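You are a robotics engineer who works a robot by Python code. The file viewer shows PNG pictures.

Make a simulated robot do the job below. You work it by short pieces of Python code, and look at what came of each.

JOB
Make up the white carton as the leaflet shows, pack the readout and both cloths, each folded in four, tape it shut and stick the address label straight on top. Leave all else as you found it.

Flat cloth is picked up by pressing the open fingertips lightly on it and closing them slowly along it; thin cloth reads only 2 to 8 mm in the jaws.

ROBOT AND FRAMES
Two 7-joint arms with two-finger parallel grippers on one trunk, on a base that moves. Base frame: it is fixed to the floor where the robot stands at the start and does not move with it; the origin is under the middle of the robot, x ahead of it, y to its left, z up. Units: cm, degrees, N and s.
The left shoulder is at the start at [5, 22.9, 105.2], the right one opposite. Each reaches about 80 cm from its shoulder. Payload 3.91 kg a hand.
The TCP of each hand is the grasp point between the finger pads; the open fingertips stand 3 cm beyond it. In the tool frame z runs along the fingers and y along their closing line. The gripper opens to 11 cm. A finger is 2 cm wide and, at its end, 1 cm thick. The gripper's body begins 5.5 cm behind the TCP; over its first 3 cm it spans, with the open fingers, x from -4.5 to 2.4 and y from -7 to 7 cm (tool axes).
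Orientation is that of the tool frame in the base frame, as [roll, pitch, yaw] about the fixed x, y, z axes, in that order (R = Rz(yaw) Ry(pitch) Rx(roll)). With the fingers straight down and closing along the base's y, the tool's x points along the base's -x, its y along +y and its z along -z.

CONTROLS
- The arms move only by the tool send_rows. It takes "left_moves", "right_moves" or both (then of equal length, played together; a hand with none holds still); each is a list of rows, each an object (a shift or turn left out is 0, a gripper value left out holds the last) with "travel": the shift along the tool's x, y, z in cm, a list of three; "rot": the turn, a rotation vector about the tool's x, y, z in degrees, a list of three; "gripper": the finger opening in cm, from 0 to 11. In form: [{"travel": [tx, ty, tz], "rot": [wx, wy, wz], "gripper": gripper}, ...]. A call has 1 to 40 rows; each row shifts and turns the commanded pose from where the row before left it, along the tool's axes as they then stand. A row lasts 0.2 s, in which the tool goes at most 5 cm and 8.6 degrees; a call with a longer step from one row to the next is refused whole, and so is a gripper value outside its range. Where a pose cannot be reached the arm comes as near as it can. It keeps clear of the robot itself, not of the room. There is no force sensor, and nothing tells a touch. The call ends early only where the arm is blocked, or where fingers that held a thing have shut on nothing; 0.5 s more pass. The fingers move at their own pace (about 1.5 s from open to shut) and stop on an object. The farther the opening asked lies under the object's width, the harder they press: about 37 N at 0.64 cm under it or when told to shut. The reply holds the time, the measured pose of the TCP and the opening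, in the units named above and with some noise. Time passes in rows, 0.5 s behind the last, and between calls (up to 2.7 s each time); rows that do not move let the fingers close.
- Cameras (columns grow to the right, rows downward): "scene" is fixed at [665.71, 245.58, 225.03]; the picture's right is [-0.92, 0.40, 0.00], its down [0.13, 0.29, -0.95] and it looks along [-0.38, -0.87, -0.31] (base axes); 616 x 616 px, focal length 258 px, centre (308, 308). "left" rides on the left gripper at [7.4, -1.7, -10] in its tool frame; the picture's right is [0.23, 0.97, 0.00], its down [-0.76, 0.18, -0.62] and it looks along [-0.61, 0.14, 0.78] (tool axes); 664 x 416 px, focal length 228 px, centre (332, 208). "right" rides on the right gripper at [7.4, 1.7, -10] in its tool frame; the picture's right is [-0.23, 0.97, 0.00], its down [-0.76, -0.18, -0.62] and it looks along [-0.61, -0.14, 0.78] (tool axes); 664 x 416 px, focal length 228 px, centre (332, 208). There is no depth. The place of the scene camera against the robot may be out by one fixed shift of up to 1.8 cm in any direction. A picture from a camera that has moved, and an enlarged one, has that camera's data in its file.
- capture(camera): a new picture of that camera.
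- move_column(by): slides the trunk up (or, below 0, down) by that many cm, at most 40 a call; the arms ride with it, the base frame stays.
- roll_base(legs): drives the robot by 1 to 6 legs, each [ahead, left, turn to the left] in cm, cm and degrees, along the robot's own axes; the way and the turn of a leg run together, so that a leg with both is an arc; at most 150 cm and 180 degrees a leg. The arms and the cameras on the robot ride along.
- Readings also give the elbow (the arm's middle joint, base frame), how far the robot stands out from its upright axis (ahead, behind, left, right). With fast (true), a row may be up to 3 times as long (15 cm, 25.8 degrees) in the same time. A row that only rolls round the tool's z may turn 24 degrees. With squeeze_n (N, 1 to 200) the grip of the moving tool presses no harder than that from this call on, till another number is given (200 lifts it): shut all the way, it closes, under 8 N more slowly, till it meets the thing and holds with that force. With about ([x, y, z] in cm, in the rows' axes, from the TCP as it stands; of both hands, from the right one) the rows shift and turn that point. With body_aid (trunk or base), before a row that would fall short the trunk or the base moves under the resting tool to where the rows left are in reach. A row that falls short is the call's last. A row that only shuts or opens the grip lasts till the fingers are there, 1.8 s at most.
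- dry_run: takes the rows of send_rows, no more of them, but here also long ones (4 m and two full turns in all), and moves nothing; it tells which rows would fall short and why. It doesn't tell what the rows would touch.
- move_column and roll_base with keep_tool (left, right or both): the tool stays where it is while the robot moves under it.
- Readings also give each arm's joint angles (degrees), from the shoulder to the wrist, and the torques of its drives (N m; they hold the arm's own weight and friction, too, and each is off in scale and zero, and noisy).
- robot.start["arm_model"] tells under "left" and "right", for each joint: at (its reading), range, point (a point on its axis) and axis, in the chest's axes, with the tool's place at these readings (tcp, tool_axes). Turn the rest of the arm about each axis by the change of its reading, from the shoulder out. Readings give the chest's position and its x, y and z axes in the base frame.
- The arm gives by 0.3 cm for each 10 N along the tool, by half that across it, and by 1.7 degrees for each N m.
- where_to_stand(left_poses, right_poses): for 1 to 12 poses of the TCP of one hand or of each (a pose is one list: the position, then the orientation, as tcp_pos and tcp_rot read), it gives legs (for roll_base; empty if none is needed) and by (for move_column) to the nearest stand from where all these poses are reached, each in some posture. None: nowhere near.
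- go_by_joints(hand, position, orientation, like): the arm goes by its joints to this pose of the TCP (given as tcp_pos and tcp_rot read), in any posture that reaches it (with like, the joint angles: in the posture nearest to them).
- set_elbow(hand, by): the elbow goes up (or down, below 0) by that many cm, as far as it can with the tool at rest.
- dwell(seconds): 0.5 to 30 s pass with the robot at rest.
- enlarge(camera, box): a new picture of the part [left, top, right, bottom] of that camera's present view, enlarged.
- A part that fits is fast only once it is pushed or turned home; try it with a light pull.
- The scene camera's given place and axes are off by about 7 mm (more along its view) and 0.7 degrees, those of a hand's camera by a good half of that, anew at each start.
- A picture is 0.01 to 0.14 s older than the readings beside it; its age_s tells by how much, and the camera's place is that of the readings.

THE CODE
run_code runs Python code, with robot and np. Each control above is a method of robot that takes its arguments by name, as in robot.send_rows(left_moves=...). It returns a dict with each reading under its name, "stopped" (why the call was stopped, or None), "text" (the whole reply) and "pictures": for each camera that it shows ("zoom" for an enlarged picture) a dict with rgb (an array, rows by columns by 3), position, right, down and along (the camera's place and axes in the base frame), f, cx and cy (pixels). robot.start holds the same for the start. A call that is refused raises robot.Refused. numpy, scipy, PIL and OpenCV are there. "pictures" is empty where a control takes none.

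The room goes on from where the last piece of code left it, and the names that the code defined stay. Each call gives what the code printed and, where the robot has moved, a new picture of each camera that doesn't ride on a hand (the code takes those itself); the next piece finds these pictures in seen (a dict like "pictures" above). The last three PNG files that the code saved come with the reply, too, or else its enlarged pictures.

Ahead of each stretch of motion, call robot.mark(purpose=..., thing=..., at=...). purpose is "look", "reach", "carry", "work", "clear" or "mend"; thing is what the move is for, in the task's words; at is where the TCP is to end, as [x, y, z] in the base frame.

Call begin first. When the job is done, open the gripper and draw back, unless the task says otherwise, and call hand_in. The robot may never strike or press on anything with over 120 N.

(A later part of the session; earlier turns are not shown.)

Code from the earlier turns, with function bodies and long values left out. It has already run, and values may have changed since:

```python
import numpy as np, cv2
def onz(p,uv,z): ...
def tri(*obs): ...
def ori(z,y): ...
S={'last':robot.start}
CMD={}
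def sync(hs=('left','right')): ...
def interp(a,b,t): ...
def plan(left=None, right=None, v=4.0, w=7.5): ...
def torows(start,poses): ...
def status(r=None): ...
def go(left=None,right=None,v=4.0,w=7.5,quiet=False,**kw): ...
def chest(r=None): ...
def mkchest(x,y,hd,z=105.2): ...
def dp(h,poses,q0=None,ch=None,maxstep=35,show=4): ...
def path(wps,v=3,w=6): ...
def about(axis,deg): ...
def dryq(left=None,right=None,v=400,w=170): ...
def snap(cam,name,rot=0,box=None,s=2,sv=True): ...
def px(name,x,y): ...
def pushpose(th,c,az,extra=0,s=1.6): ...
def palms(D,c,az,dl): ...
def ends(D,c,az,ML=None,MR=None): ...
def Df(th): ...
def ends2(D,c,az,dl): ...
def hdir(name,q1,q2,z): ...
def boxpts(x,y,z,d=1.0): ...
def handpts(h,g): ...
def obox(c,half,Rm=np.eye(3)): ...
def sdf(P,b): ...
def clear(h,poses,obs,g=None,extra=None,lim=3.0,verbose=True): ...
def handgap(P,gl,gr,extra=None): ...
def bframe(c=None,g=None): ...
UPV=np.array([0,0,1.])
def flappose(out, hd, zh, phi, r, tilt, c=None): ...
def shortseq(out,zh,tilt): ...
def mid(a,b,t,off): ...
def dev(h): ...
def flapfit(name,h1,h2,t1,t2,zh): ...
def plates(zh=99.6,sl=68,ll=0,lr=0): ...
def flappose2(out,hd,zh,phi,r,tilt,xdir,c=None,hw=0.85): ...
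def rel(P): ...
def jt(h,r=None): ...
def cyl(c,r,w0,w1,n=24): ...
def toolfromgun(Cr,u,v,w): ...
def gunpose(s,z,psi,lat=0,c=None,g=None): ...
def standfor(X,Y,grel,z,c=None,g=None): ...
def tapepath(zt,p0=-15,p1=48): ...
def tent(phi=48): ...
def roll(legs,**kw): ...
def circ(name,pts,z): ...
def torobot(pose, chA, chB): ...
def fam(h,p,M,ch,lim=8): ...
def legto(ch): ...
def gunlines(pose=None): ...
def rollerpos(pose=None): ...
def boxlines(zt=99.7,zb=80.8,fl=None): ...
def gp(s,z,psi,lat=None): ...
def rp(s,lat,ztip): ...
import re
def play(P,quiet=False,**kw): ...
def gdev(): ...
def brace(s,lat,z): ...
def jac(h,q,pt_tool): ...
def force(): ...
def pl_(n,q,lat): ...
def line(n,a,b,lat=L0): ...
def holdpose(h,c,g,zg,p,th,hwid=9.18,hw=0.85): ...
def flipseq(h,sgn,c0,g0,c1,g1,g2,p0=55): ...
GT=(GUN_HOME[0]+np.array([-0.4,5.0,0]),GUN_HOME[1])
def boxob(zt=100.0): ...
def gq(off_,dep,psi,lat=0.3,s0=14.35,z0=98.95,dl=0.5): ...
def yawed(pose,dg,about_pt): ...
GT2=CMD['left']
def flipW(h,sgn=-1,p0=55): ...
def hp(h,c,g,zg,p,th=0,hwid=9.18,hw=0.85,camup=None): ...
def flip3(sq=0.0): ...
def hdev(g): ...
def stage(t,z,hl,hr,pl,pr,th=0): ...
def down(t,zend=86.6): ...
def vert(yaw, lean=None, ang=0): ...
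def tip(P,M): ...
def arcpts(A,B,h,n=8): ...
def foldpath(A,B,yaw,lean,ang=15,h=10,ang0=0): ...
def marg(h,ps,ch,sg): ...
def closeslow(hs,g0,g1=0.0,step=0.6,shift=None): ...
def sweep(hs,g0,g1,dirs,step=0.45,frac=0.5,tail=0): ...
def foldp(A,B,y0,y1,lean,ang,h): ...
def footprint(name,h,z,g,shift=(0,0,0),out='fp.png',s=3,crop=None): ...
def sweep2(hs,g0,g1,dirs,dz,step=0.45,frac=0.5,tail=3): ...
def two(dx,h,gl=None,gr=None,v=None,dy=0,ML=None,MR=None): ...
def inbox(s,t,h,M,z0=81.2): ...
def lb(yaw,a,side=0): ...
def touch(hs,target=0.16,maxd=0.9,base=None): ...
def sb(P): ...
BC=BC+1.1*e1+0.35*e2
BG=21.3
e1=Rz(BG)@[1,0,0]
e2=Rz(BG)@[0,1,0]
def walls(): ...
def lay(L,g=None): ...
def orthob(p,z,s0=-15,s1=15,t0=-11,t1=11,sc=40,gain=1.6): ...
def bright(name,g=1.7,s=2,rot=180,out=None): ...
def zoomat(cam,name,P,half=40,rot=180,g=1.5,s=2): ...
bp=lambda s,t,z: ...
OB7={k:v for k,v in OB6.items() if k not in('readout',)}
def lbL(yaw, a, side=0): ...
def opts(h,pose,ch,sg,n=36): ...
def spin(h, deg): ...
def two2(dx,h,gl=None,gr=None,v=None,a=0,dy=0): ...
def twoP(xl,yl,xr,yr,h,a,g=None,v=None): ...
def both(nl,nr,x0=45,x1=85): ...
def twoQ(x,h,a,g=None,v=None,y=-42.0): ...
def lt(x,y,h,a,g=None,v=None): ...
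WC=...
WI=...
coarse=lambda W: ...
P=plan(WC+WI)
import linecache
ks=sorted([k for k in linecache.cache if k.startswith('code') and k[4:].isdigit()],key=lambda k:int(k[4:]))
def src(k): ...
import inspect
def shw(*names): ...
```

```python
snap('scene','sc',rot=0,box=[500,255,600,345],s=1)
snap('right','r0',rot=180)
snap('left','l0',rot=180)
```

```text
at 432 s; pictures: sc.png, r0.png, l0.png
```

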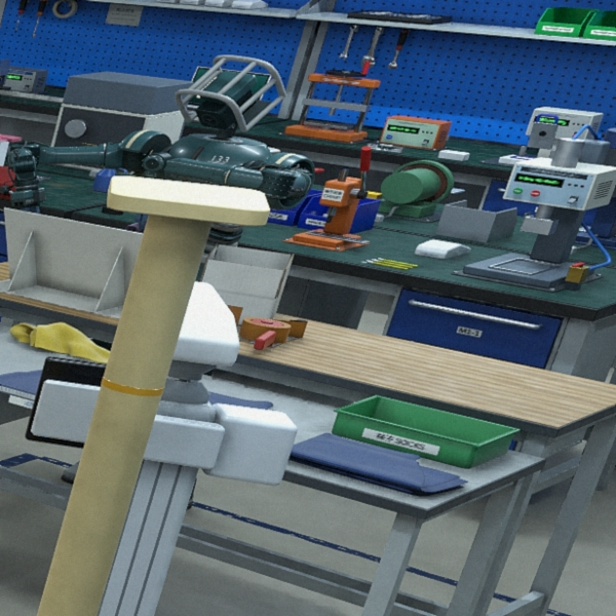

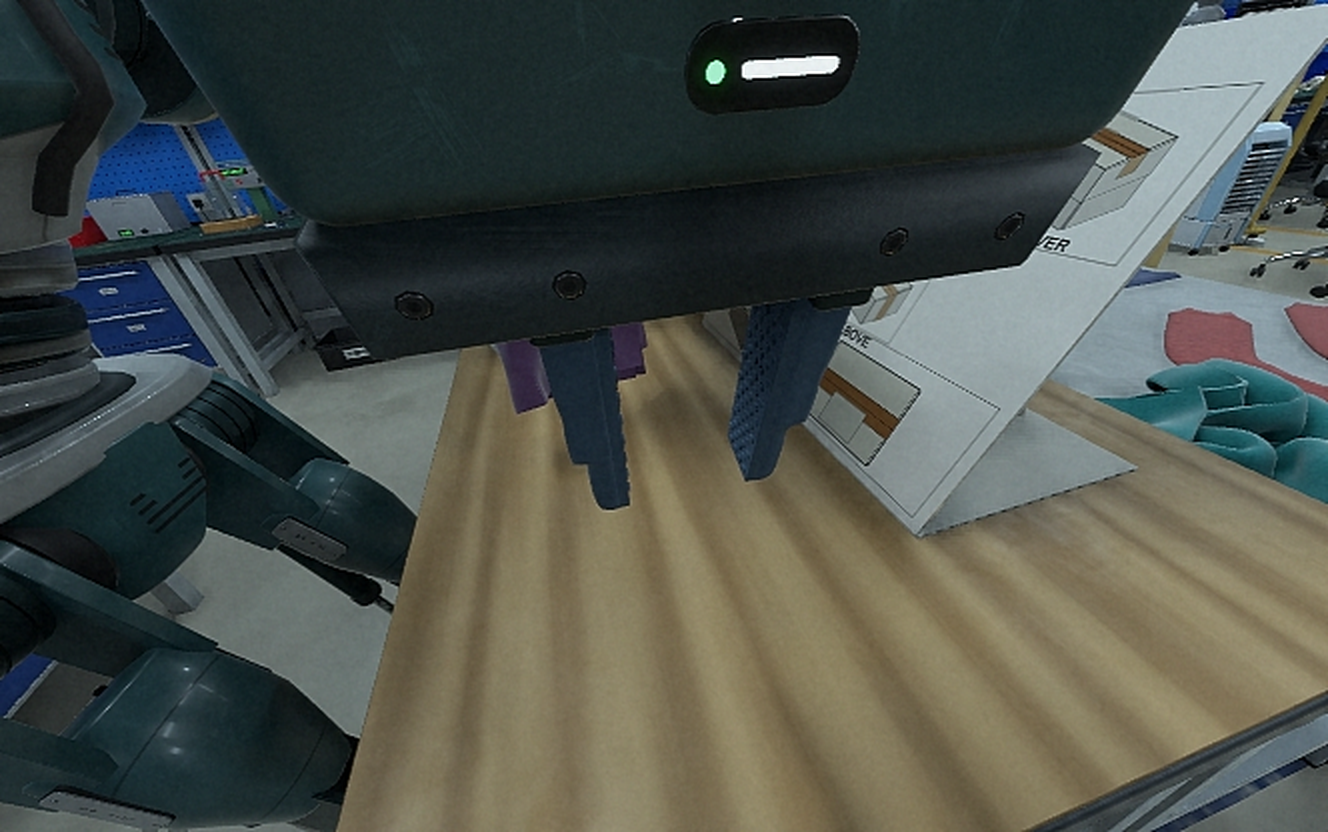

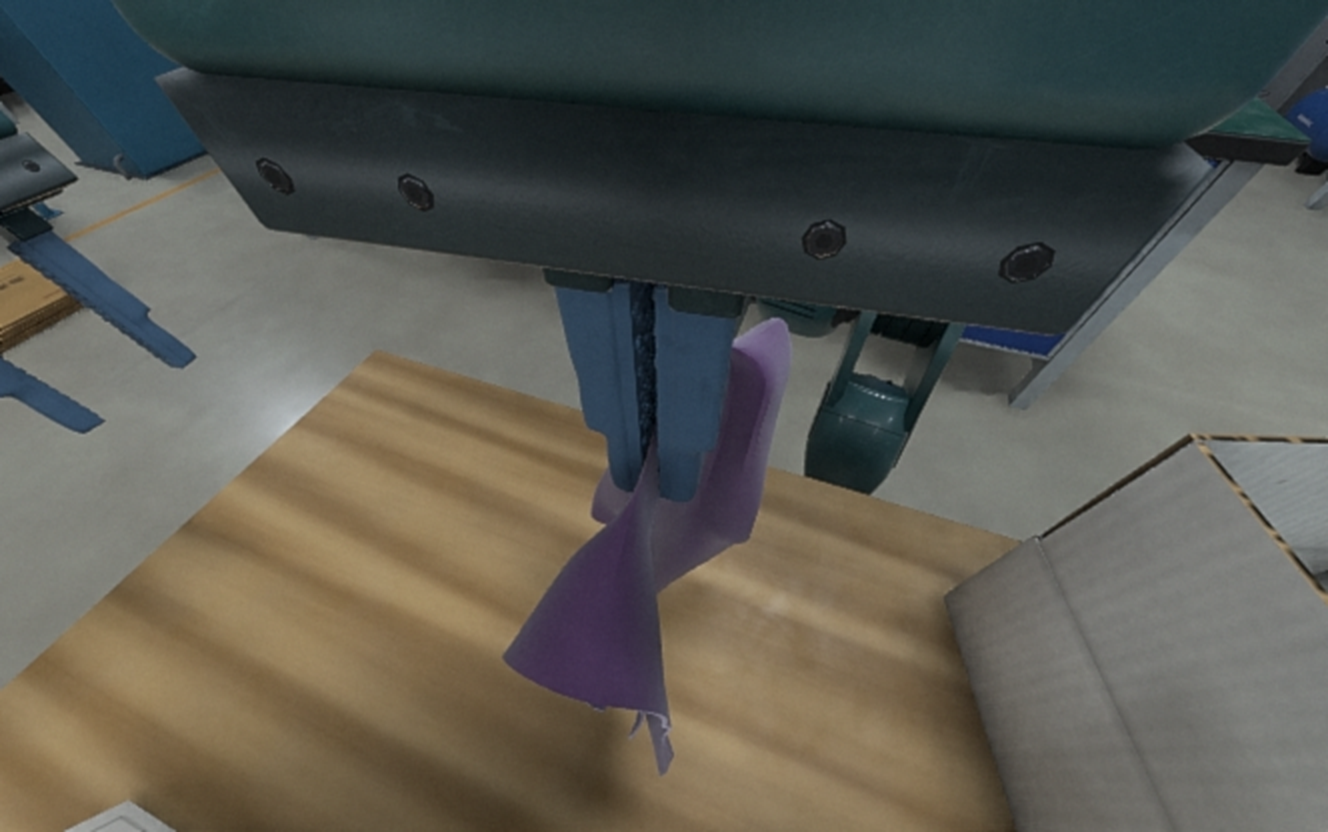

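```python
LL=[(-6.5,.6,31,27,0,2.5),(-7.5,.6,22.5,22,0,2),(-7,.6,20.3,22,0,1.2),(-4,.6,17.5,22,0,1.6),(1.5,.6,12,22,3,1.8),(6,.6,7.5,22,7,1.6),(8.3,.6,5.8,22,7,1.0)]
top=inbox(-5.5,.6,39,lb(BG-90,30))
chA=chest()
for z in (118,114,110):
  for st in((16,-8.5,-0.7),(17,-9,0),(15,-11,0)):
    chB=mkchest(*st,z)
    print('----',st,z)
    up=torobot(top,chA,mkchest(*st,118))
    o=dp('left',path([CMD['left'],(CMD['left'][0]+[0,0,9],interp(CMD['left'],up,0.35)[1]),up]),S['last']['left_joint angles'],chA,show=0)
    if o:
        print(o[-1][0].round(),o[-1][1].round(),up[0])
        o2=dp('left',path([top]+[w[:2] for w in lay(LL)]),o[-1][0] if z==118 else None,chB,show=5)
```

```text
---- (16, -8.5, -0.7) 118
left way found, least margin 17
[132.   0. -96.  85. -77.  96.  13.] [ 56. -26. 138.] [ 67.91 -53.15 122.77]
left way found, least margin 19
   0 [ 59. -14. 123.] [132.   0. -96.  85. -77.  96.  13.] [ 45.  12. 138.] 19
   5 [ 57. -14. 109.] [ 120.   -0. -103.   96.  -82.   85.   25.] [ 48.  12. 133.] 23
   10 [ 62. -13. 100.] [ 109.    2. -112.   93.  -92.   75.   23.] [ 51.  13. 128.] 25
   15 [70. -9. 91.] [ 100.    5. -121.   83. -101.   59.   17.] [ 52.  15. 122.] 26
   16 [72. -9. 90.] [  98.    5. -122.   77. -100.   57.   13.] [ 52.  15. 121.] 25
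---- (17, -9, 0) 118
left way found, least margin 17
[133.   1. -96.  87. -76.  96.  14.] [ 56. -26. 139.] [ 66.85 -53.07 122.77]
left way found, least margin 19
   0 [ 59. -14. 123.] [133.   1. -96.  87. -76.  96.  14.] [ 45.  12. 139.] 19
   5 [ 57. -14. 109.] [ 121.    0. -103.   98.  -82.   85.   26.] [ 49.  12. 134.] 23
   10 [ 62. -13. 100.] [ 110.    2. -112.   95.  -93.   75.   24.] [ 51.  13. 128.] 25
   15 [70. -9. 91.] [ 101.    5. -121.   85. -102.   59.   19.] [ 53.  15. 123.] 26
   16 [72. -9. 90.] [  98.    5. -122.   80. -101.   57.   15.] [ 53.  15. 121.] 25
---- (15, -11, 0) 118
left way found, least margin 19
[131.   4. -96.  87. -79.  96.  11.] [ 57. -24. 138.] [ 69.02 -51.26 122.77]
left way found, least margin 19
   0 [ 59. -14. 123.] [131.   4. -96.  87. -79.  96.  11.] [ 44.  12. 138.] 19
   5 [ 57. -14. 109.] [ 119.    4. -103.   98.  -84.   85.   23.] [ 47.  12. 133.] 27
   10 [ 62. -13. 100.] [ 108.    5. -111.   94.  -95.   76.   21.] [ 50.  13. 127.] 28
   15 [70. -9. 91.] [  99.    8. -119.   83. -102.   60.   14.] [ 51.  15. 122.] 28
   16 [72. -9. 90.] [  96.    8. -120.   77. -102.   57.   10.] [ 51.  14. 120.] 27
---- (16, -8.5, -0.7) 114
left way found, least margin 17
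[132.   0. -96.  85. -77.  96.  13.] [ 56. -26. 138.] [ 67.91 -53.15 122.77]
left way found, least margin 20
   0 [ 59. -14. 123.] [ 139.   -1. -100.   79.  -69.   95.    6.] [ 42.  11. 137.] 20
   5 [ 57. -14. 109.] [ 130.   -1. -107.   93.  -72.   81.   19.] [ 45.  12. 133.] 22
   10 [ 62. -13. 100.] [ 119.   -0. -116.   93.  -82.   71.   20.] [ 49.  12. 128.] 23
   15 [70. -9. 91.] [ 110.    3. -126.   84.  -90.   56.   16.] [ 51.  14. 123.] 21
   16 [72. -9. 90.] [ 107.    3. -127.   79.  -90.   54.   12.] [ 51.  14. 122.] 20
---- (17, -9, 0) 114
left way found, least margin 17
[133.   1. -96.  87. -76.  96.  14.] [ 56. -26. 139.] [ 66.85 -53.07 122.77]
left way found, least margin 20
   0 [ 59. -14. 123.] [ 140.   -1. -100.   81.  -69.   94.    7.] [ 42.  12. 138.] 21
   5 [ 57. -14. 109.] [ 131.   -1. -106.   96.  -72.   81.   21.] [ 46.  12. 134.] 22
   10 [ 62. -13. 100.] [ 120.    0. -116.   95.  -82.   71.   21.] [ 49.  12. 129.] 23
   15 [70. -9. 91.] [ 110.    3. -126.   87.  -91.   56.   17.] [ 52.  14. 124.] 21
   16 [72. -9. 90.] [ 107.    3. -127.   82.  -91.   54.   14.] [ 52.  14. 122.] 20
---- (15, -11, 0) 114
left way found, least margin 19
[131.   4. -96.  87. -79.  96.  11.] [ 57. -24. 138.] [ 69.02 -51.26 122.77]
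left way found, least margin 21
   0 [ 59. -14. 123.] [ 139.    2. -100.   81.  -71.   94.    5.] [ 41.  11. 137.] 21
   5 [ 57. -14. 109.] [ 129.    3. -107.   96.  -75.   82.   18.] [ 45.  12. 133.] 26
   10 [ 62. -13. 100.] [ 118.    4. -116.   94.  -84.   72.   18.] [ 48.  12. 128.] 27
   15 [70. -9. 91.] [ 108.    6. -125.   85.  -92.   56.   13.] [ 50.  14. 123.] 22
   16 [72. -9. 90.] [ 105.    6. -126.   79.  -92.   54.    9.] [ 50.  14. 121.] 21
---- (16, -8.5, -0.7) 110
left way found, least margin 17
[132.   0. -96.  85. -77.  96.  13.] [ 56. -26. 138.] [ 67.91 -53.15 122.77]
left way found, least margin 18
   0 [ 59. -14. 123.] [ 143.   -3. -101.   72.  -66.   97.    1.] [ 40.  11. 135.] 18
   5 [ 57. -14. 109.] [ 136.   -1. -108.   90.  -66.   82.   14.] [ 43.  11. 132.] 22
   10 [ 62. -13. 100.] [ 126.   -0. -117.   91.  -74.   71.   15.] [ 47.  12. 128.] 23
   15 [70. -9. 91.] [ 117.    2. -128.   85.  -82.   55.   12.] [ 50.  14. 123.] 19
   16 [72. -9. 90.] [ 114.    2. -129.   81.  -82.   53.    9.] [ 50.  13. 121.] 18
---- (17, -9, 0) 110
left way found, least margin 17
[133.   1. -96.  87. -76.  96.  14.] [ 56. -26. 139.] [ 66.85 -53.07 122.77]
left way found, least margin 18
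   0 [ 59. -14. 123.] [ 144.   -2. -101.   74.  -65.   97.    2.] [ 40.  11. 135.] 18
   5 [ 57. -14. 109.] [ 137.   -1. -107.   92.  -65.   82.   15.] [ 44.  12. 132.] 22
   10 [ 62. -13. 100.] [ 127.   -0. -117.   94.  -74.   70.   17.] [ 47.  12. 128.] 23
   15 [70. -9. 91.] [ 117.    2. -127.   88.  -83.   55.   14.] [ 50.  14. 123.] 20
   16 [72. -9. 90.] [ 114.    2. -129.   83.  -83.   53.   11.] [ 51.  14. 122.] 18
---- (15, -11, 0) 110
left way found, least margin 19
[131.   4. -96.  87. -79.  96.  11.] [ 57. -24. 138.] [ 69.02 -51.26 122.77]
left way found, least margin 18
   0 [ 59. -14. 123.] [ 143.    1. -101.   74.  -67.   97.   -1.] [ 39.  10. 134.] 18
   5 [ 57. -14. 109.] [ 135.    2. -108.   92.  -68.   82.   13.] [ 42.  11. 132.] 25
   10 [ 62. -13. 100.] [ 125.    3. -117.   93.  -77.   71.   13.] [ 46.  12. 127.] 26
   15 [70. -9. 91.] [ 115.    6. -127.   85.  -84.   56.   10.] [ 49.  13. 122.] 20
   16 [72. -9. 90.] [ 112.    5. -128.   81.  -84.   54.    6.] [ 49.  13. 121.] 19
at 432 s; pictures: none, as the robot has not moved
```

```python
ST=(15.8,-9.3,-0.5)
prof=((0,7),(20,7),(40,7),(60,7),(78,7.2),(105,5.5),(116,5.7))
preL=flappose(e1,15.8,90.2,0,7,3);preR=flappose(-e1,15.8,90.5,0,7,3)
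arcL=[flappose(e1,12.95,90.2,ph,r,3) for ph,r in prof];arcR=[flappose(-e1,12.85,90.5,ph,r,3) for ph,r in prof]
MH=about(e1,7)@ori([0,0,-1],np.cross([0,0,-1],-e2));print(MH.round(2))
hold=tip(bp(0,-3.5,90),MH)
lL=[flappose2(e2,9.02,90.3,ph,r_,45,e1) for ph,r_ in((0,7.5),(30,6.7),(60,4.5),(86,3.9))]
lR=[flappose(-e2,9.12,90.5,ph,r_,40) for ph,r_ in((0,7.6),(48,7.3),(90,5.3))]
tp=[gp(-14.25,85.1,-10),gp(-14,90.6,-10),gp(-3,91.4,-10),gp(11.5,90.9,54),gp(14.4,89,54),gp(14.4,85,54),gq(-0.8,4.7,38,z0=89.65)]
for z in(118,112,108,105):
    ch=mkchest(*ST,z)
    print(z,'shortL',round(marg('left',[preL]+arcL,ch,1)),'shortR',round(marg('right',[preR]+arcR,ch,-1)),'hold',round(marg('right',[hold],ch,-1)),'longL',round(marg('left',lL,ch,1)),'longR',round(marg('right',lR,ch,-1)),'tape',round(marg('left',tp,ch,1)),'lay',round(marg('left',[w[:2] for w in lay(LL)],ch,1)))
chB=mkchest(*ST,118)
pr=[torobot(CMD['right'],mkchest(*(np.array([25.85,-44.22,-5.2])*(1-t)+np.array(ST)*t),118),chA) for t in np.linspace(0,1,12)]
clear('right',pr,OB7,lim=12);print(pr[-1][0],sb(pr[-1][0]))
up=torobot(top,chA,chB)
wl=[(CMD['left'][0]+[0.5,-2,10],interp(CMD['left'],up,0.35)[1],None),(*up,None)]
P=plan(wl);clear('left',P['left'],OB7,lim=8)
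handgap({'left':P['left'],'right':[CMD['right']]*len(P['left'])},0.3,3.7)
pl=path([top]+[w[:2] for w in lay(LL)]);handgap({'left':pl,'right':[pr[-1]]*len(pl)},0.3,3.7)
dryq(wl)
```

```text
[[ 0.36 -0.93 -0.04]
 [-0.92 -0.36  0.11]
 [-0.12 -0.   -0.99]]
118 shortL -1 shortR 18 hold 41 longL 28 longR 34 tape -1 lay 24
112 shortL -1 shortR 20 hold 37 longL 27 longR 30 tape 10 lay 24
108 shortL -1 shortR 22 hold 36 longL 28 longR 27 tape 7 lay 22
105 shortL -1 shortR 25 hold 37 longL 29 longR 24 tape 6 lay 22
right clearance {('finger', 'near'): (7.7, 11), ('finger', 'wr'): (7.6, 11), ('body', 'near'): (8.8, 11), ('body', 'wr'): (8.7, 11)} of 12
[ 62.26 -34.26  98.44] [-11.02 -19.6   98.44]
left clearance all > 8 of 13
hand to hand (16.0, 12)
hand to hand (8.8, 8)
DRY: every row is in reach
at 432 s; pictures: scene
```

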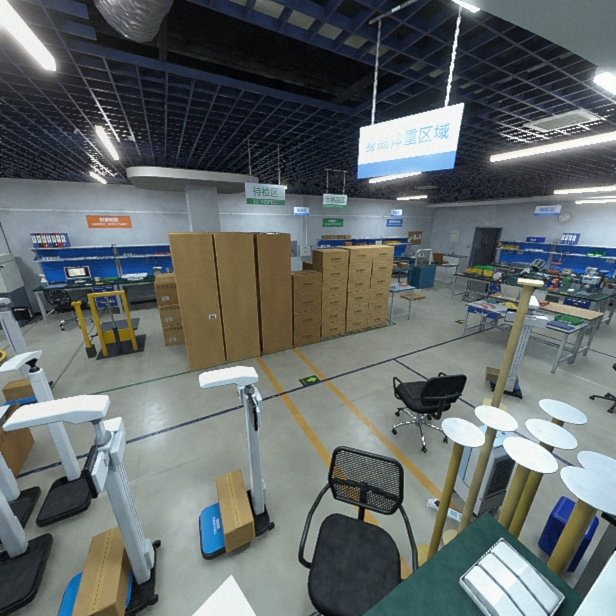

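```python
print(GT,GT2 if 'GT2' in globals() else None)
gpose=GT2 if isinstance(GT2,tuple) else GT
res=[]
for x in(20,22,24):
  for y in(-9,-12,-15):
    for hd in(0,8):
      for z in(118,111):
        ch=mkchest(x,y,hd,z)
        m=[marg('left',[preL,arcL[-1]],ch,1),marg('right',[preR,arcR[-1]],ch,-1),marg('right',[hold],ch,-1),marg('left',lL[::3],ch,1),marg('right',lR[::2],ch,-1),marg('left',[top]+[w[:2] for w in lay(LL)][1::2],ch,1),marg('left',[gpose],ch,1)]
        res.append((min(m[:6]),x,y,hd,z,np.round(m)))
for r in sorted(res,key=lambda r:-r[0])[:24]: print(r)
```

```text
(array([94.47, 10.03, 83.9 ]), array([[ 0.87,  0.24,  0.44],
       [ 0.21, -0.97,  0.11],
       [ 0.45, -0.  , -0.89]])) (array([94.47, 10.03, 83.65]), array([[ 0.87,  0.24,  0.44],
       [ 0.21, -0.97,  0.11],
       [ 0.45, -0.  , -0.89]]))
(np.float64(18.461951946027312), 20, -15, 0, 111, array([25., 19., 38., 18., 36., 21., -1.]))
(np.float64(16.327520142417598), 20, -15, 0, 118, array([28., 16., 39., 19., 40., 26., -1.]))
(np.float64(14.965009983346931), 20, -12, 0, 111, array([20., 15., 37., 18., 34., 18., -1.]))
(np.float64(14.172933265664597), 22, -15, 0, 111, array([28., 16., 40., 14., 36., 20., 28.]))
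(np.float64(13.07194689902795), 22, -15, 0, 118, array([32., 13., 41., 15., 41., 24., -1.]))
(np.float64(12.453064335190646), 20, -12, 0, 118, array([23., 12., 42., 19., 38., 25., -1.]))
(np.float64(11.704382388457958), 20, -9, 0, 111, array([12., 12., 38., 18., 32., 20., -1.]))
(np.float64(11.658814623532777), 22, -12, 0, 111, array([26., 12., 38., 14., 34., 17., 27.]))
(np.float64(9.995111122554363), 24, -15, 0, 118, array([33., 10., 42., 11., 42., 23., 30.]))
(np.float64(9.975790566090183), 24, -15, 0, 111, array([27., 13., 40., 10., 37., 18., 42.]))
(np.float64(9.649193007994143), 22, -15, 8, 111, array([13., 10., 40., 21., 37., 20., -1.]))
(np.float64(9.090818023740866), 20, -9, 0, 118, array([16.,  9., 42., 19., 36., 23., -1.]))
(np.float64(9.043706999994583), 22, -12, 0, 118, array([28.,  9., 43., 15., 39., 24., -1.]))
(np.float64(8.52588087670415), 24, -12, 0, 111, array([29.,  9., 38.,  9., 35., 17., 42.]))
(np.float64(8.261605054313037), 22, -9, 0, 111, array([21.,  8., 39., 14., 32., 20., 25.]))
(np.float64(6.962315706583382), 22, -15, 8, 118, array([16.,  7., 42., 22., 41., 26., -1.]))
(np.float64(6.930394589942523), 24, -15, 8, 111, array([21.,  7., 39., 17., 38., 20., -1.]))
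(np.float64(5.795531535061684), 24, -12, 0, 118, array([32.,  6., 43., 10., 40., 24., 30.]))
(np.float64(5.5206553134504475), 22, -9, 0, 118, array([24.,  6., 42., 15., 37., 23., -1.]))
(np.float64(4.975806066634675), 24, -9, 0, 111, array([25.,  5., 40., 10., 32., 19., 38.]))
(np.float64(4.133768319238811), 24, -15, 8, 118, array([22.,  4., 40., 18., 43., 26., -1.]))
(np.float64(2.7985610602996758), 22, -12, 8, 118, array([ 8.,  3., 39., 22., 40., 21., -1.]))
(np.float64(2.7645078185809666), 24, -12, 8, 111, array([15.,  3., 36., 16., 37., 19., -1.]))
(np.float64(2.090008834059148), 24, -9, 0, 118, array([27.,  2., 42., 11., 38., 22., 28.]))
at 432 s; pictures: none, as the robot has not moved
```

```python
ST=(22.3,-15.3,0.0);chB=mkchest(*ST,118);chA=chest()
top=inbox(-5.5,.6,39,lb(BG-90,30))
up=torobot(top,chA,chB);print(up[0])
wl=[(CMD['left'][0]+[0,-1,10],interp(CMD['left'],up,0.35)[1],None),(*up,None)]
P=plan(wl);clear('left',P['left'],OB7,lim=8)
handgap({'left':P['left'],'right':[CMD['right']]*len(P['left'])},0.3,3.7)
pr=[torobot(CMD['right'],mkchest(*(np.array([25.85,-44.22,-5.2])*(1-t)+np.array(ST)*t),118),chA) for t in np.linspace(0,1,12)]
clear('right',pr,OB7,lim=12);print(pr[-1][0],sb(pr[-1][0]))
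o=dp('left',path([CMD['left']]+[w[:2] for w in wl]),S['last']['left_joint angles'],chA,show=0)
r=robot.dry_run(left_moves=torows(CMD['left'],P['left']));print(r['text'])
if o and 'every row' in r['text']:
    robot.mark(purpose='carry',thing='folded purple cloth',at=[float(x) for x in top[0]])
    ok=play(P)
    if ok:
        roll([legto(chB)])
        snap('left','l1',rot=180);bright('l1',1.4)
        snap('right','r1',rot=180);bright('r1',1.4)
```

```text
[ 62.16 -46.3  122.77]
left clearance all > 8 of 13
hand to hand (20.9, 0)
right clearance all > 12 of 12
[ 68.98 -39.85  98.44] [ -6.8  -27.25  98.44]
left way found, least margin 19
every row is in reach
left [ 62.23 -46.3  122.76] [-150.1    0.   -74.2] open 0.31 | off cmd [ 0.07  0.   -0.01] 0.2 | q [133.8, 13.1, -90.5, 106.2, -74.1, 99.1, 21.4] elbow [55.41, -18.88, 139.11]
right [ 70.05 -73.04  98.35] [-179.9   20.1  -89.9] open 3.74 | off cmd [ 0.05 -0.01 -0.07] 0.2 | q [76.5, 58.0, -75.1, 97.8, 100.2, -83.2, -57.2] elbow [43.89, -94.29, 114.21]
t 435.4 base [25.9, -44.22, -5.2] chest [25.81, -44.22, 117.92] stopped None
left [ 58.69 -13.51 122.75] [-150.1   -0.1  -68.6] open 0.31 | off cmd [0. 0. 0.] 0.0 | q [133.7, 13.2, -90.5, 106.2, -74.1, 99.1, 21.5] elbow [49.3, 13.12, 139.11]
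right [ 68.99 -39.43  98.37] [-179.9   20.1  -84.4] open 3.74 | off cmd [0. 0. 0.] 0.0 | q [76.5, 58.0, -75.1, 97.8, 100.2, -83.2, -57.2] elbow [45.0, -63.09, 114.2]
t 438.8 base [21.87, -14.74, -0.3] chest [22.22, -14.97, 117.93] stopped None
at 440 s; pictures: scene, l1.png, r1.png
```

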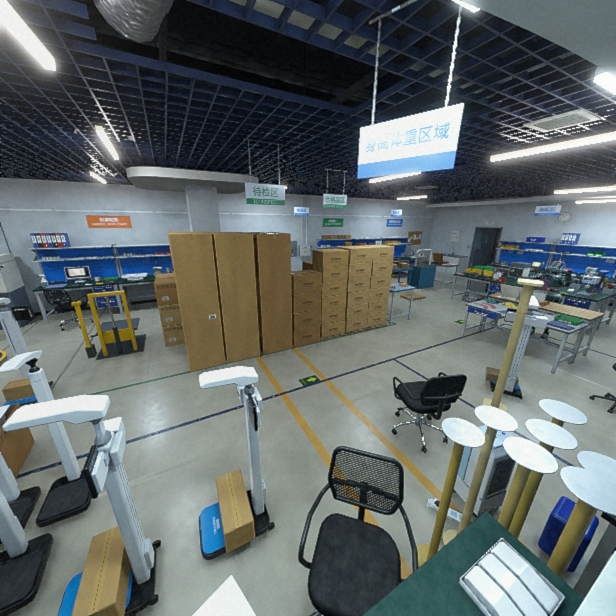

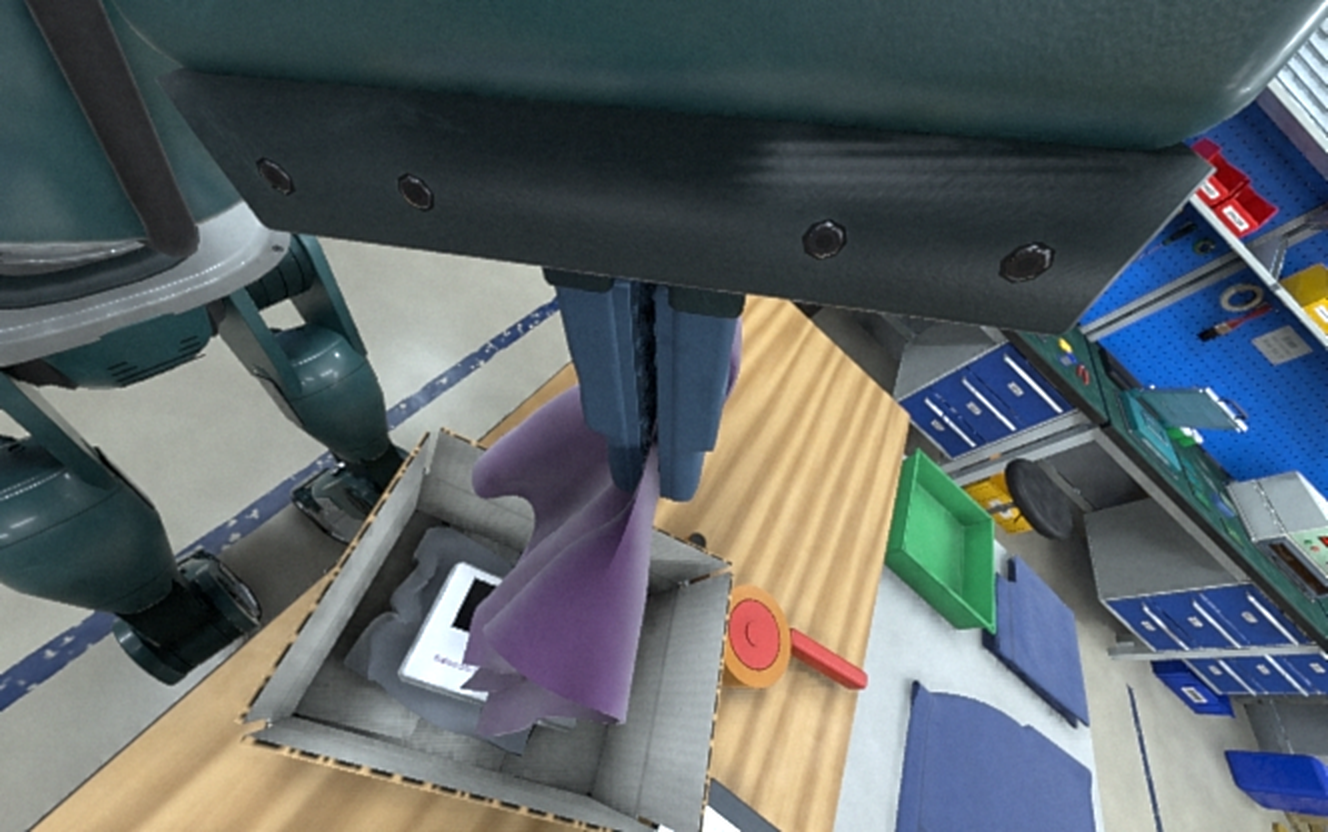

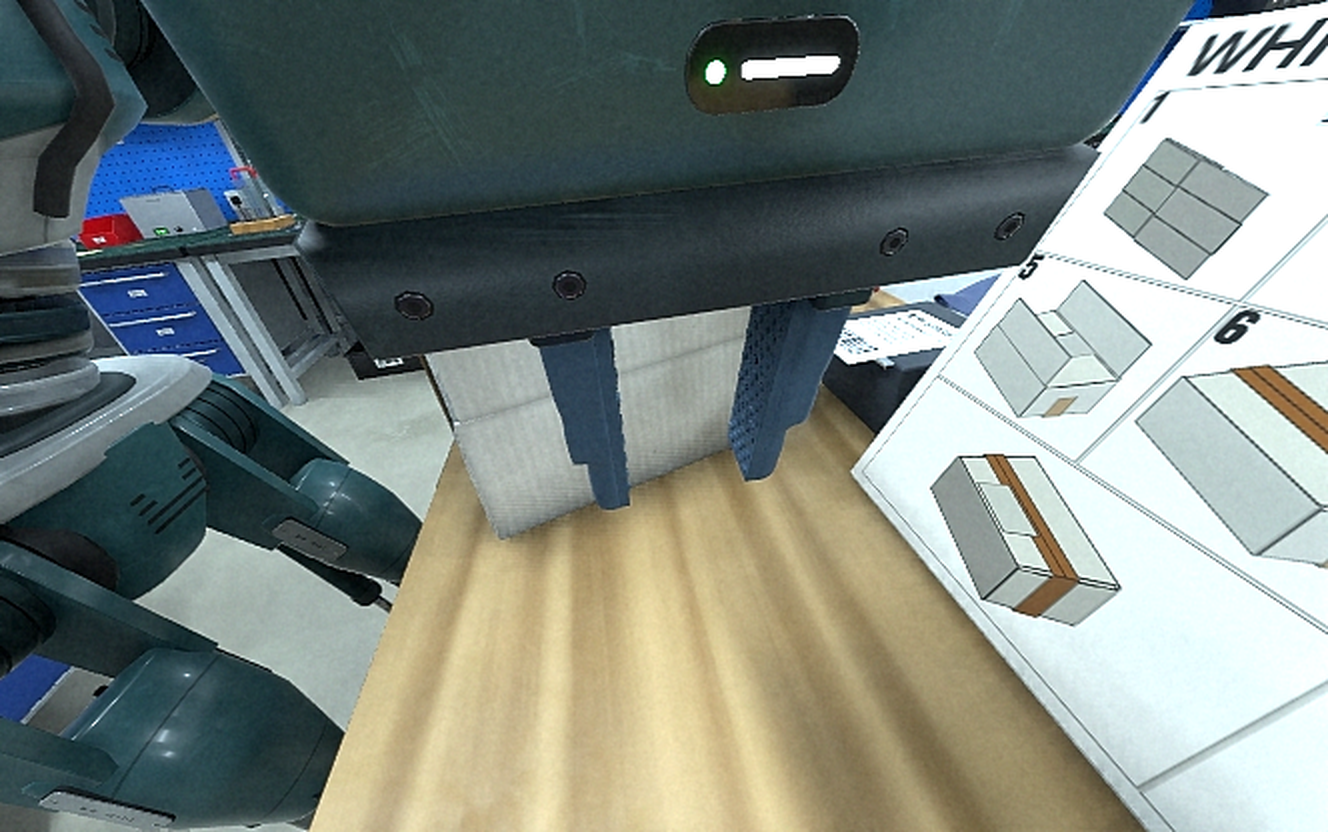

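```python
for z in(99.0,99.4,99.8):
    print(z,[sb(onz(*px('l1',*q),z)) for q in((428,434),(444,430),(243,721),(247,738),(731,574),(727,564),(704,828),(650,832))])
print('right cam bottom',[sb(onz(*px('r1',*q),80.7)) for q in((501,540),(732,449))])
for z in (103,105,107,110): print(z,[sb(onz(*px('l1',*q),z)) for q in((478,490),(479,733),(464,660),(625,722))])
zoomat('left','lz',bp(-5,0,104),half=130,g=1.4)
```

```text
99.0 [array([-14.51,   8.37,  99.  ]), array([-13.77,   9.16,  99.  ]), array([-14.18,  -8.81,  99.  ]), array([-13.62,  -9.37,  99.  ]), array([11.97,  8.16, 99.  ]), array([11.43,  8.84, 99.  ]), array([12.54, -8.38, 99.  ]), array([ 8.7 , -9.19, 99.  ])]
99.4 [array([-14.45,   8.19,  99.4 ]), array([-13.72,   8.97,  99.4 ]), array([-14.13,  -8.78,  99.4 ]), array([-13.57,  -9.33,  99.4 ]), array([11.7 ,  7.98, 99.4 ]), array([11.17,  8.66, 99.4 ]), array([12.26, -8.36, 99.4 ]), array([ 8.47, -9.16, 99.4 ])]
99.8 [array([-14.39,   8.01,  99.8 ]), array([-13.67,   8.78,  99.8 ]), array([-14.08,  -8.75,  99.8 ]), array([-13.52,  -9.29,  99.8 ]), array([11.44,  7.81, 99.8 ]), array([10.91,  8.47, 99.8 ]), array([11.99, -8.33, 99.8 ]), array([ 8.24, -9.12, 99.8 ])]
right cam bottom [array([-13.02,  -9.29,  80.7 ]), array([ 7.55, -9.38, 80.7 ])]
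103 [array([ -9.73,   4.58, 103.  ]), array([ -4.14,  -6.77, 103.  ]), array([ -6.29,  -4.05, 103.  ]), array([  3.53,  -4.5 , 103.  ])]
105 [array([ -9.74,   3.82, 105.  ]), array([ -4.53,  -6.74, 105.  ]), array([ -6.53,  -4.21, 105.  ]), array([  2.61,  -4.63, 105.  ])]
107 [array([ -9.74,   3.06, 107.  ]), array([ -4.92,  -6.71, 107.  ]), array([ -6.77,  -4.37, 107.  ]), array([  1.68,  -4.76, 107.  ])]
110 [array([ -9.74,   1.92, 110.  ]), array([ -5.51,  -6.67, 110.  ]), array([ -7.14,  -4.61, 110.  ]), array([  0.28,  -4.95, 110.  ])]
at 440 s; pictures: lz.png
```

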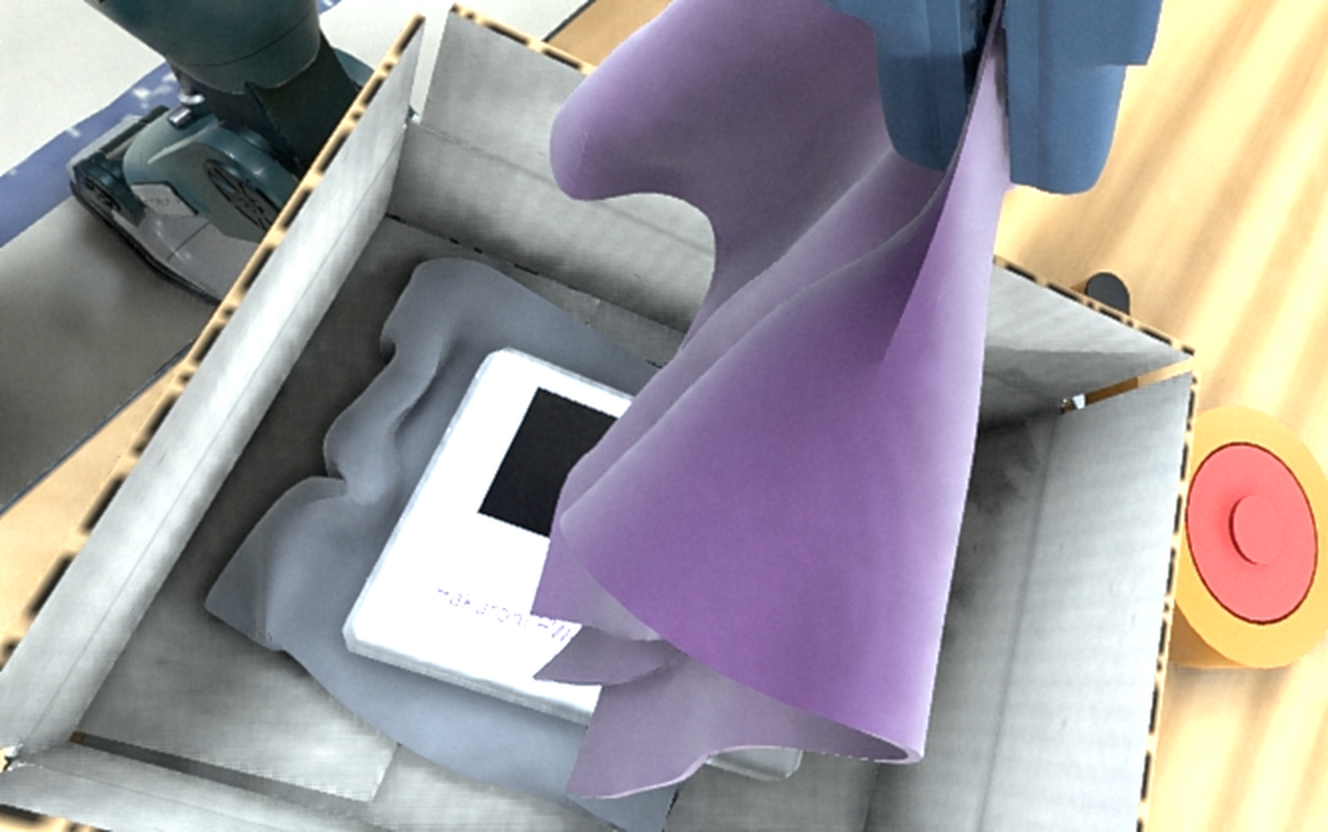

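```python
BC_R=BC.copy();BC=BC-1.0*e1-0.15*e2;BC_L=BC.copy()
OB7.update(walls())
LL=[(-7.3,.6,22.5,22,0,2),(-7,.6,20.3,22,0,1.2),(-4,.6,17.5,22,0,1.6),(1.5,.6,12,22,3,1.8),(6,.6,7.5,22,7,1.6),(8.3,.6,5.8,22,7,1.0)]
W=lay(LL)
clear('left',path([(CMD['left'][0]-7*UPV,CMD['left'][1])]+[w[:2] for w in W],1,3),OB7,g=0.3)
robot.mark(purpose='carry',thing='folded purple cloth into the carton',at=[float(x) for x in W[-1][0]])
r=robot.move_column(by=-7);S['last']=r;sync();status()
dryq(coarse(W))
go(W[:2])
snap('left','l2',rot=180);bright('l2',1.4)
```

```text
left clearance {('body', 'near'): (2.3, 22), ('body', 'wl'): (2.2, 36), ('cam', 'wr'): (0.5, 36), ('body', 'far'): (1.2, 36)} of 37
left [ 58.63 -13.49 115.82] [-150.1   -0.1  -68.6] open 0.31 | off cmd [0. 0. 0.] 0.0 | q [133.9, 13.3, -90.5, 106.2, -74.0, 99.1, 21.5] elbow [49.32, 13.2, 132.11]
right [ 68.95 -39.42  91.43] [-179.9   20.1  -84.4] open 3.74 | off cmd [0. 0. 0.] 0.0 | q [76.7, 58.1, -75.3, 97.9, 100.3, -83.1, -57.2] elbow [45.01, -63.11, 107.22]
t 441.2 base [21.86, -14.72, -0.3] chest [22.2, -14.95, 110.91] stopped None
DRY: every row is in reach
left [ 56.79 -14.91 104.18] [-158.     0.1  -68.7] open 0.31 | off cmd [ 0.04 -0.02 -0.1 ] 0.1 | q [122.8, 10.8, -96.3, 115.4, -79.0, 89.1, 32.8] elbow [53.21, 11.88, 127.39]
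right [ 68.97 -39.44  91.36] [-179.9   20.1  -84.4] open 3.74 | off cmd [ 0.02 -0.02 -0.07] 0.0 | q [76.6, 58.1, -75.3, 97.8, 100.2, -83.1, -57.2] elbow [45.01, -63.11, 107.22]
t 443.0 base [21.87, -14.72, -0.3] chest [22.21, -14.96, 110.91] stopped None
at 443 s; pictures: scene, l2.png
```

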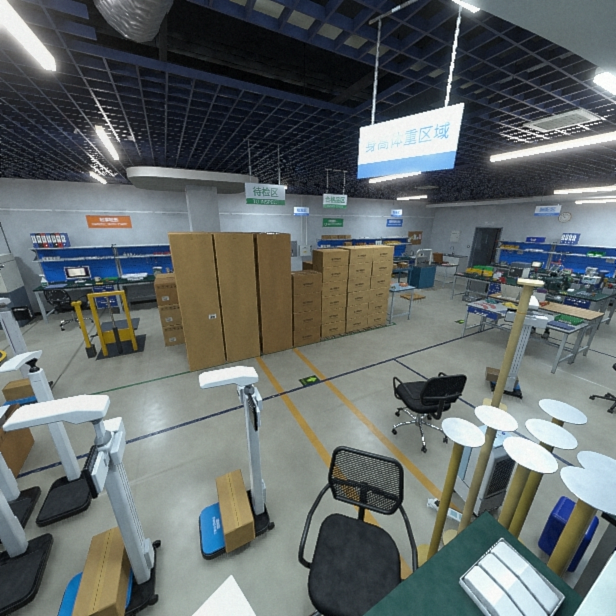

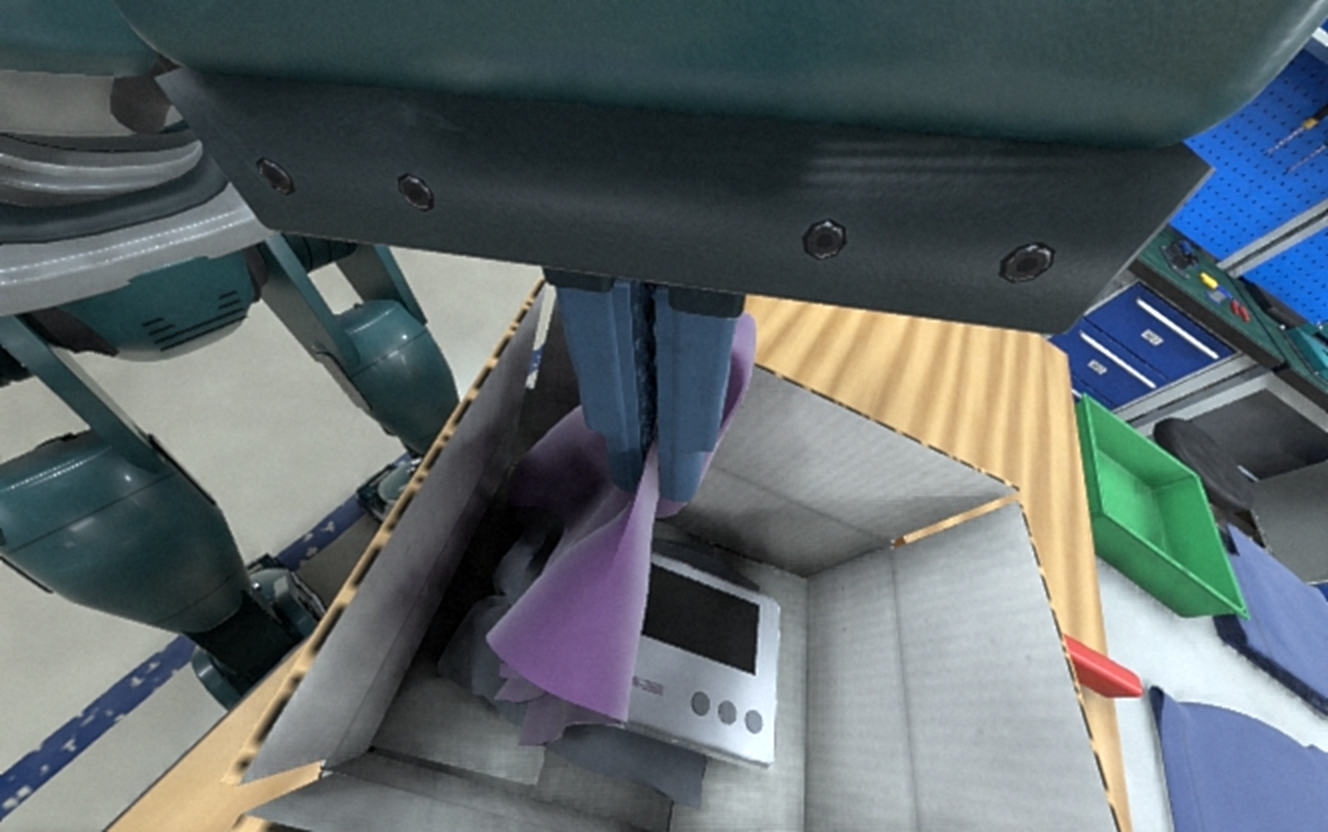

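```python
print('flap tops',[sb(onz(*px('l2',*q),99.3)) for q in((1018,489),(1020,502),(236,781),(244,819),(541,281))])
print('rim',[sb(onz(*px('l2',*q),90.3)) for q in((895,545),(324,769),(532,373))])
print('floor',[sb(onz(*px('l2',*q),81.0)) for q in((806,577),(372,747))])
print('readout',[sb(onz(*px('l2',*q),84.7)) for q in((779,603),(772,763))])
print('tri corner',tri(px('l1',731,574),px('l2',1020,502)),tri(px('l1',243,721),px('l2',236,781)))
for z in (84,85,86,88): print(z,[sb(onz(*px('l2',*q),z)) for q in((512,500),(520,745),(497,697))])
zoomat('left','lz',bp(-7,0,87),half=110,g=1.9)
```

```text
flap tops [array([13.06,  9.17, 99.3 ]), array([12.92,  8.32, 99.3 ]), array([-13.2 ,  -8.78,  99.3 ]), array([-12.68,  -9.27,  99.3 ]), array([-13.54,   8.24,  99.3 ])]
rim [array([13.3 ,  8.85, 90.3 ]), array([-13.06,  -9.21,  90.3 ]), array([-13.43,  10.19,  90.3 ])]
floor [array([12.75,  8.67, 81.  ]), array([-12.8 ,  -8.92,  81.  ])]
readout [array([ 8.04,  4.31, 84.7 ]), array([ 8.26, -4.82, 84.7 ])]
tri corner (array([73.37, -0.35, 99.48]), [0.02, 0.02]) (array([ 55.56, -25.23, 100.26]), [0.05, 0.05])
84 [array([-11.63,   4.78,  84.  ]), array([-5.97, -7.18, 84.  ]), array([-7.94, -5.52, 84.  ])]
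85 [array([-11.57,   4.38,  85.  ]), array([-6.1 , -7.17, 85.  ]), array([-8.01, -5.57, 85.  ])]
86 [array([-11.51,   3.99,  86.  ]), array([-6.23, -7.16, 86.  ]), array([-8.07, -5.61, 86.  ])]
88 [array([-11.38,   3.2 ,  88.  ]), array([-6.49, -7.13, 88.  ]), array([-8.2, -5.7, 88. ])]
at 445 s; pictures: lz.png
```

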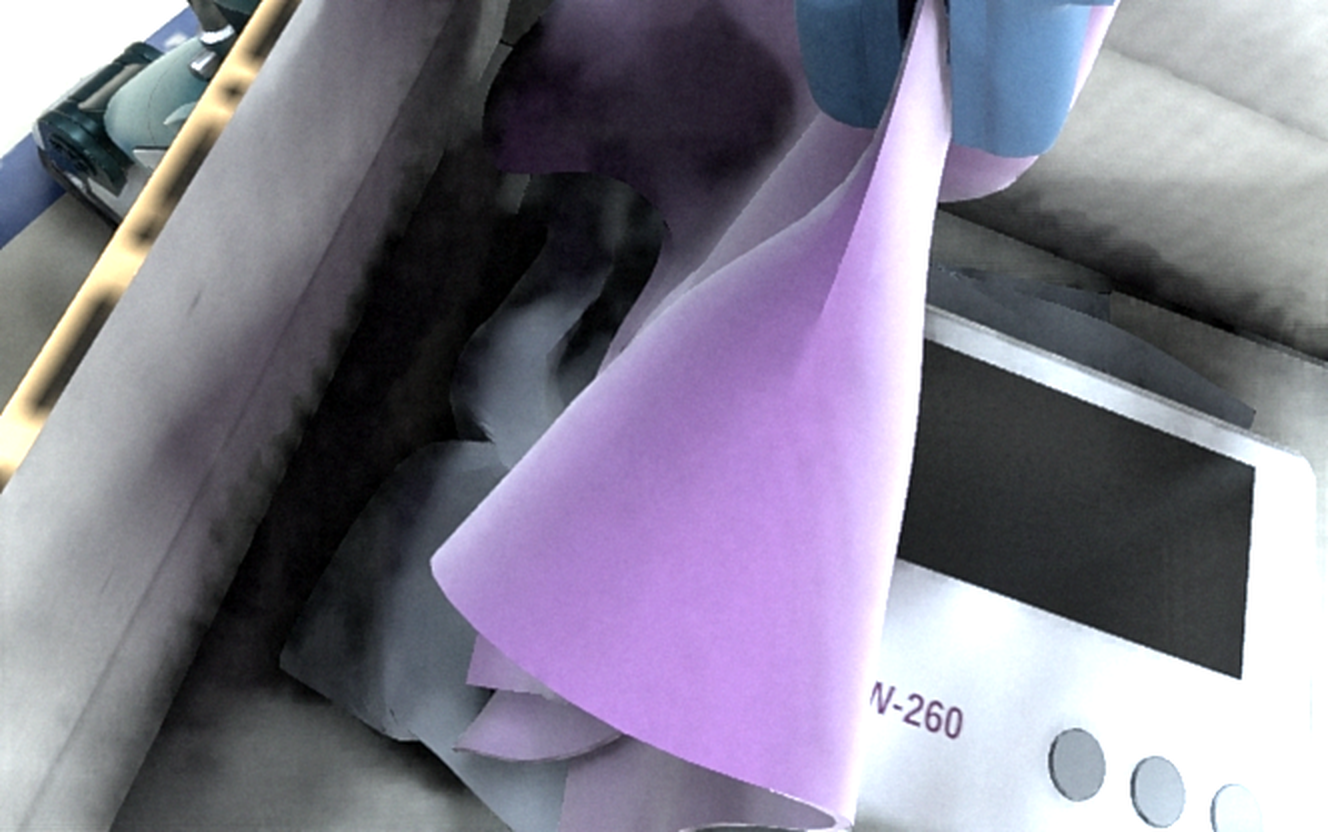

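```python
go(W[2:4],quiet=True)
snap('left','l3',rot=180);bright('l3',1.6)
go(W[4:5])
snap('left','l4',rot=180);bright('l4',1.6)
```

```text
left [68.78 -9.87 91.38] [-158.    -7.2  -68.7] open 0.31 | off cmd [ 0.04 -0.02 -0.08] 0.2 | q [106.8, 21.1, -112.5, 108.6, -104.2, 70.4, 23.7] elbow [55.71, 17.4, 118.8]
right [ 68.97 -39.44  91.35] [-179.9   20.1  -84.4] open 3.74 | off cmd [ 0.02 -0.02 -0.08] 0.0 | q [76.6, 58.1, -75.3, 97.8, 100.2, -83.1, -57.2] elbow [45.01, -63.11, 107.22]
t 448.0 base [21.87, -14.72, -0.3] chest [22.2, -14.96, 110.93] stopped None
at 448 s; pictures: scene, l3.png, l4.png
```

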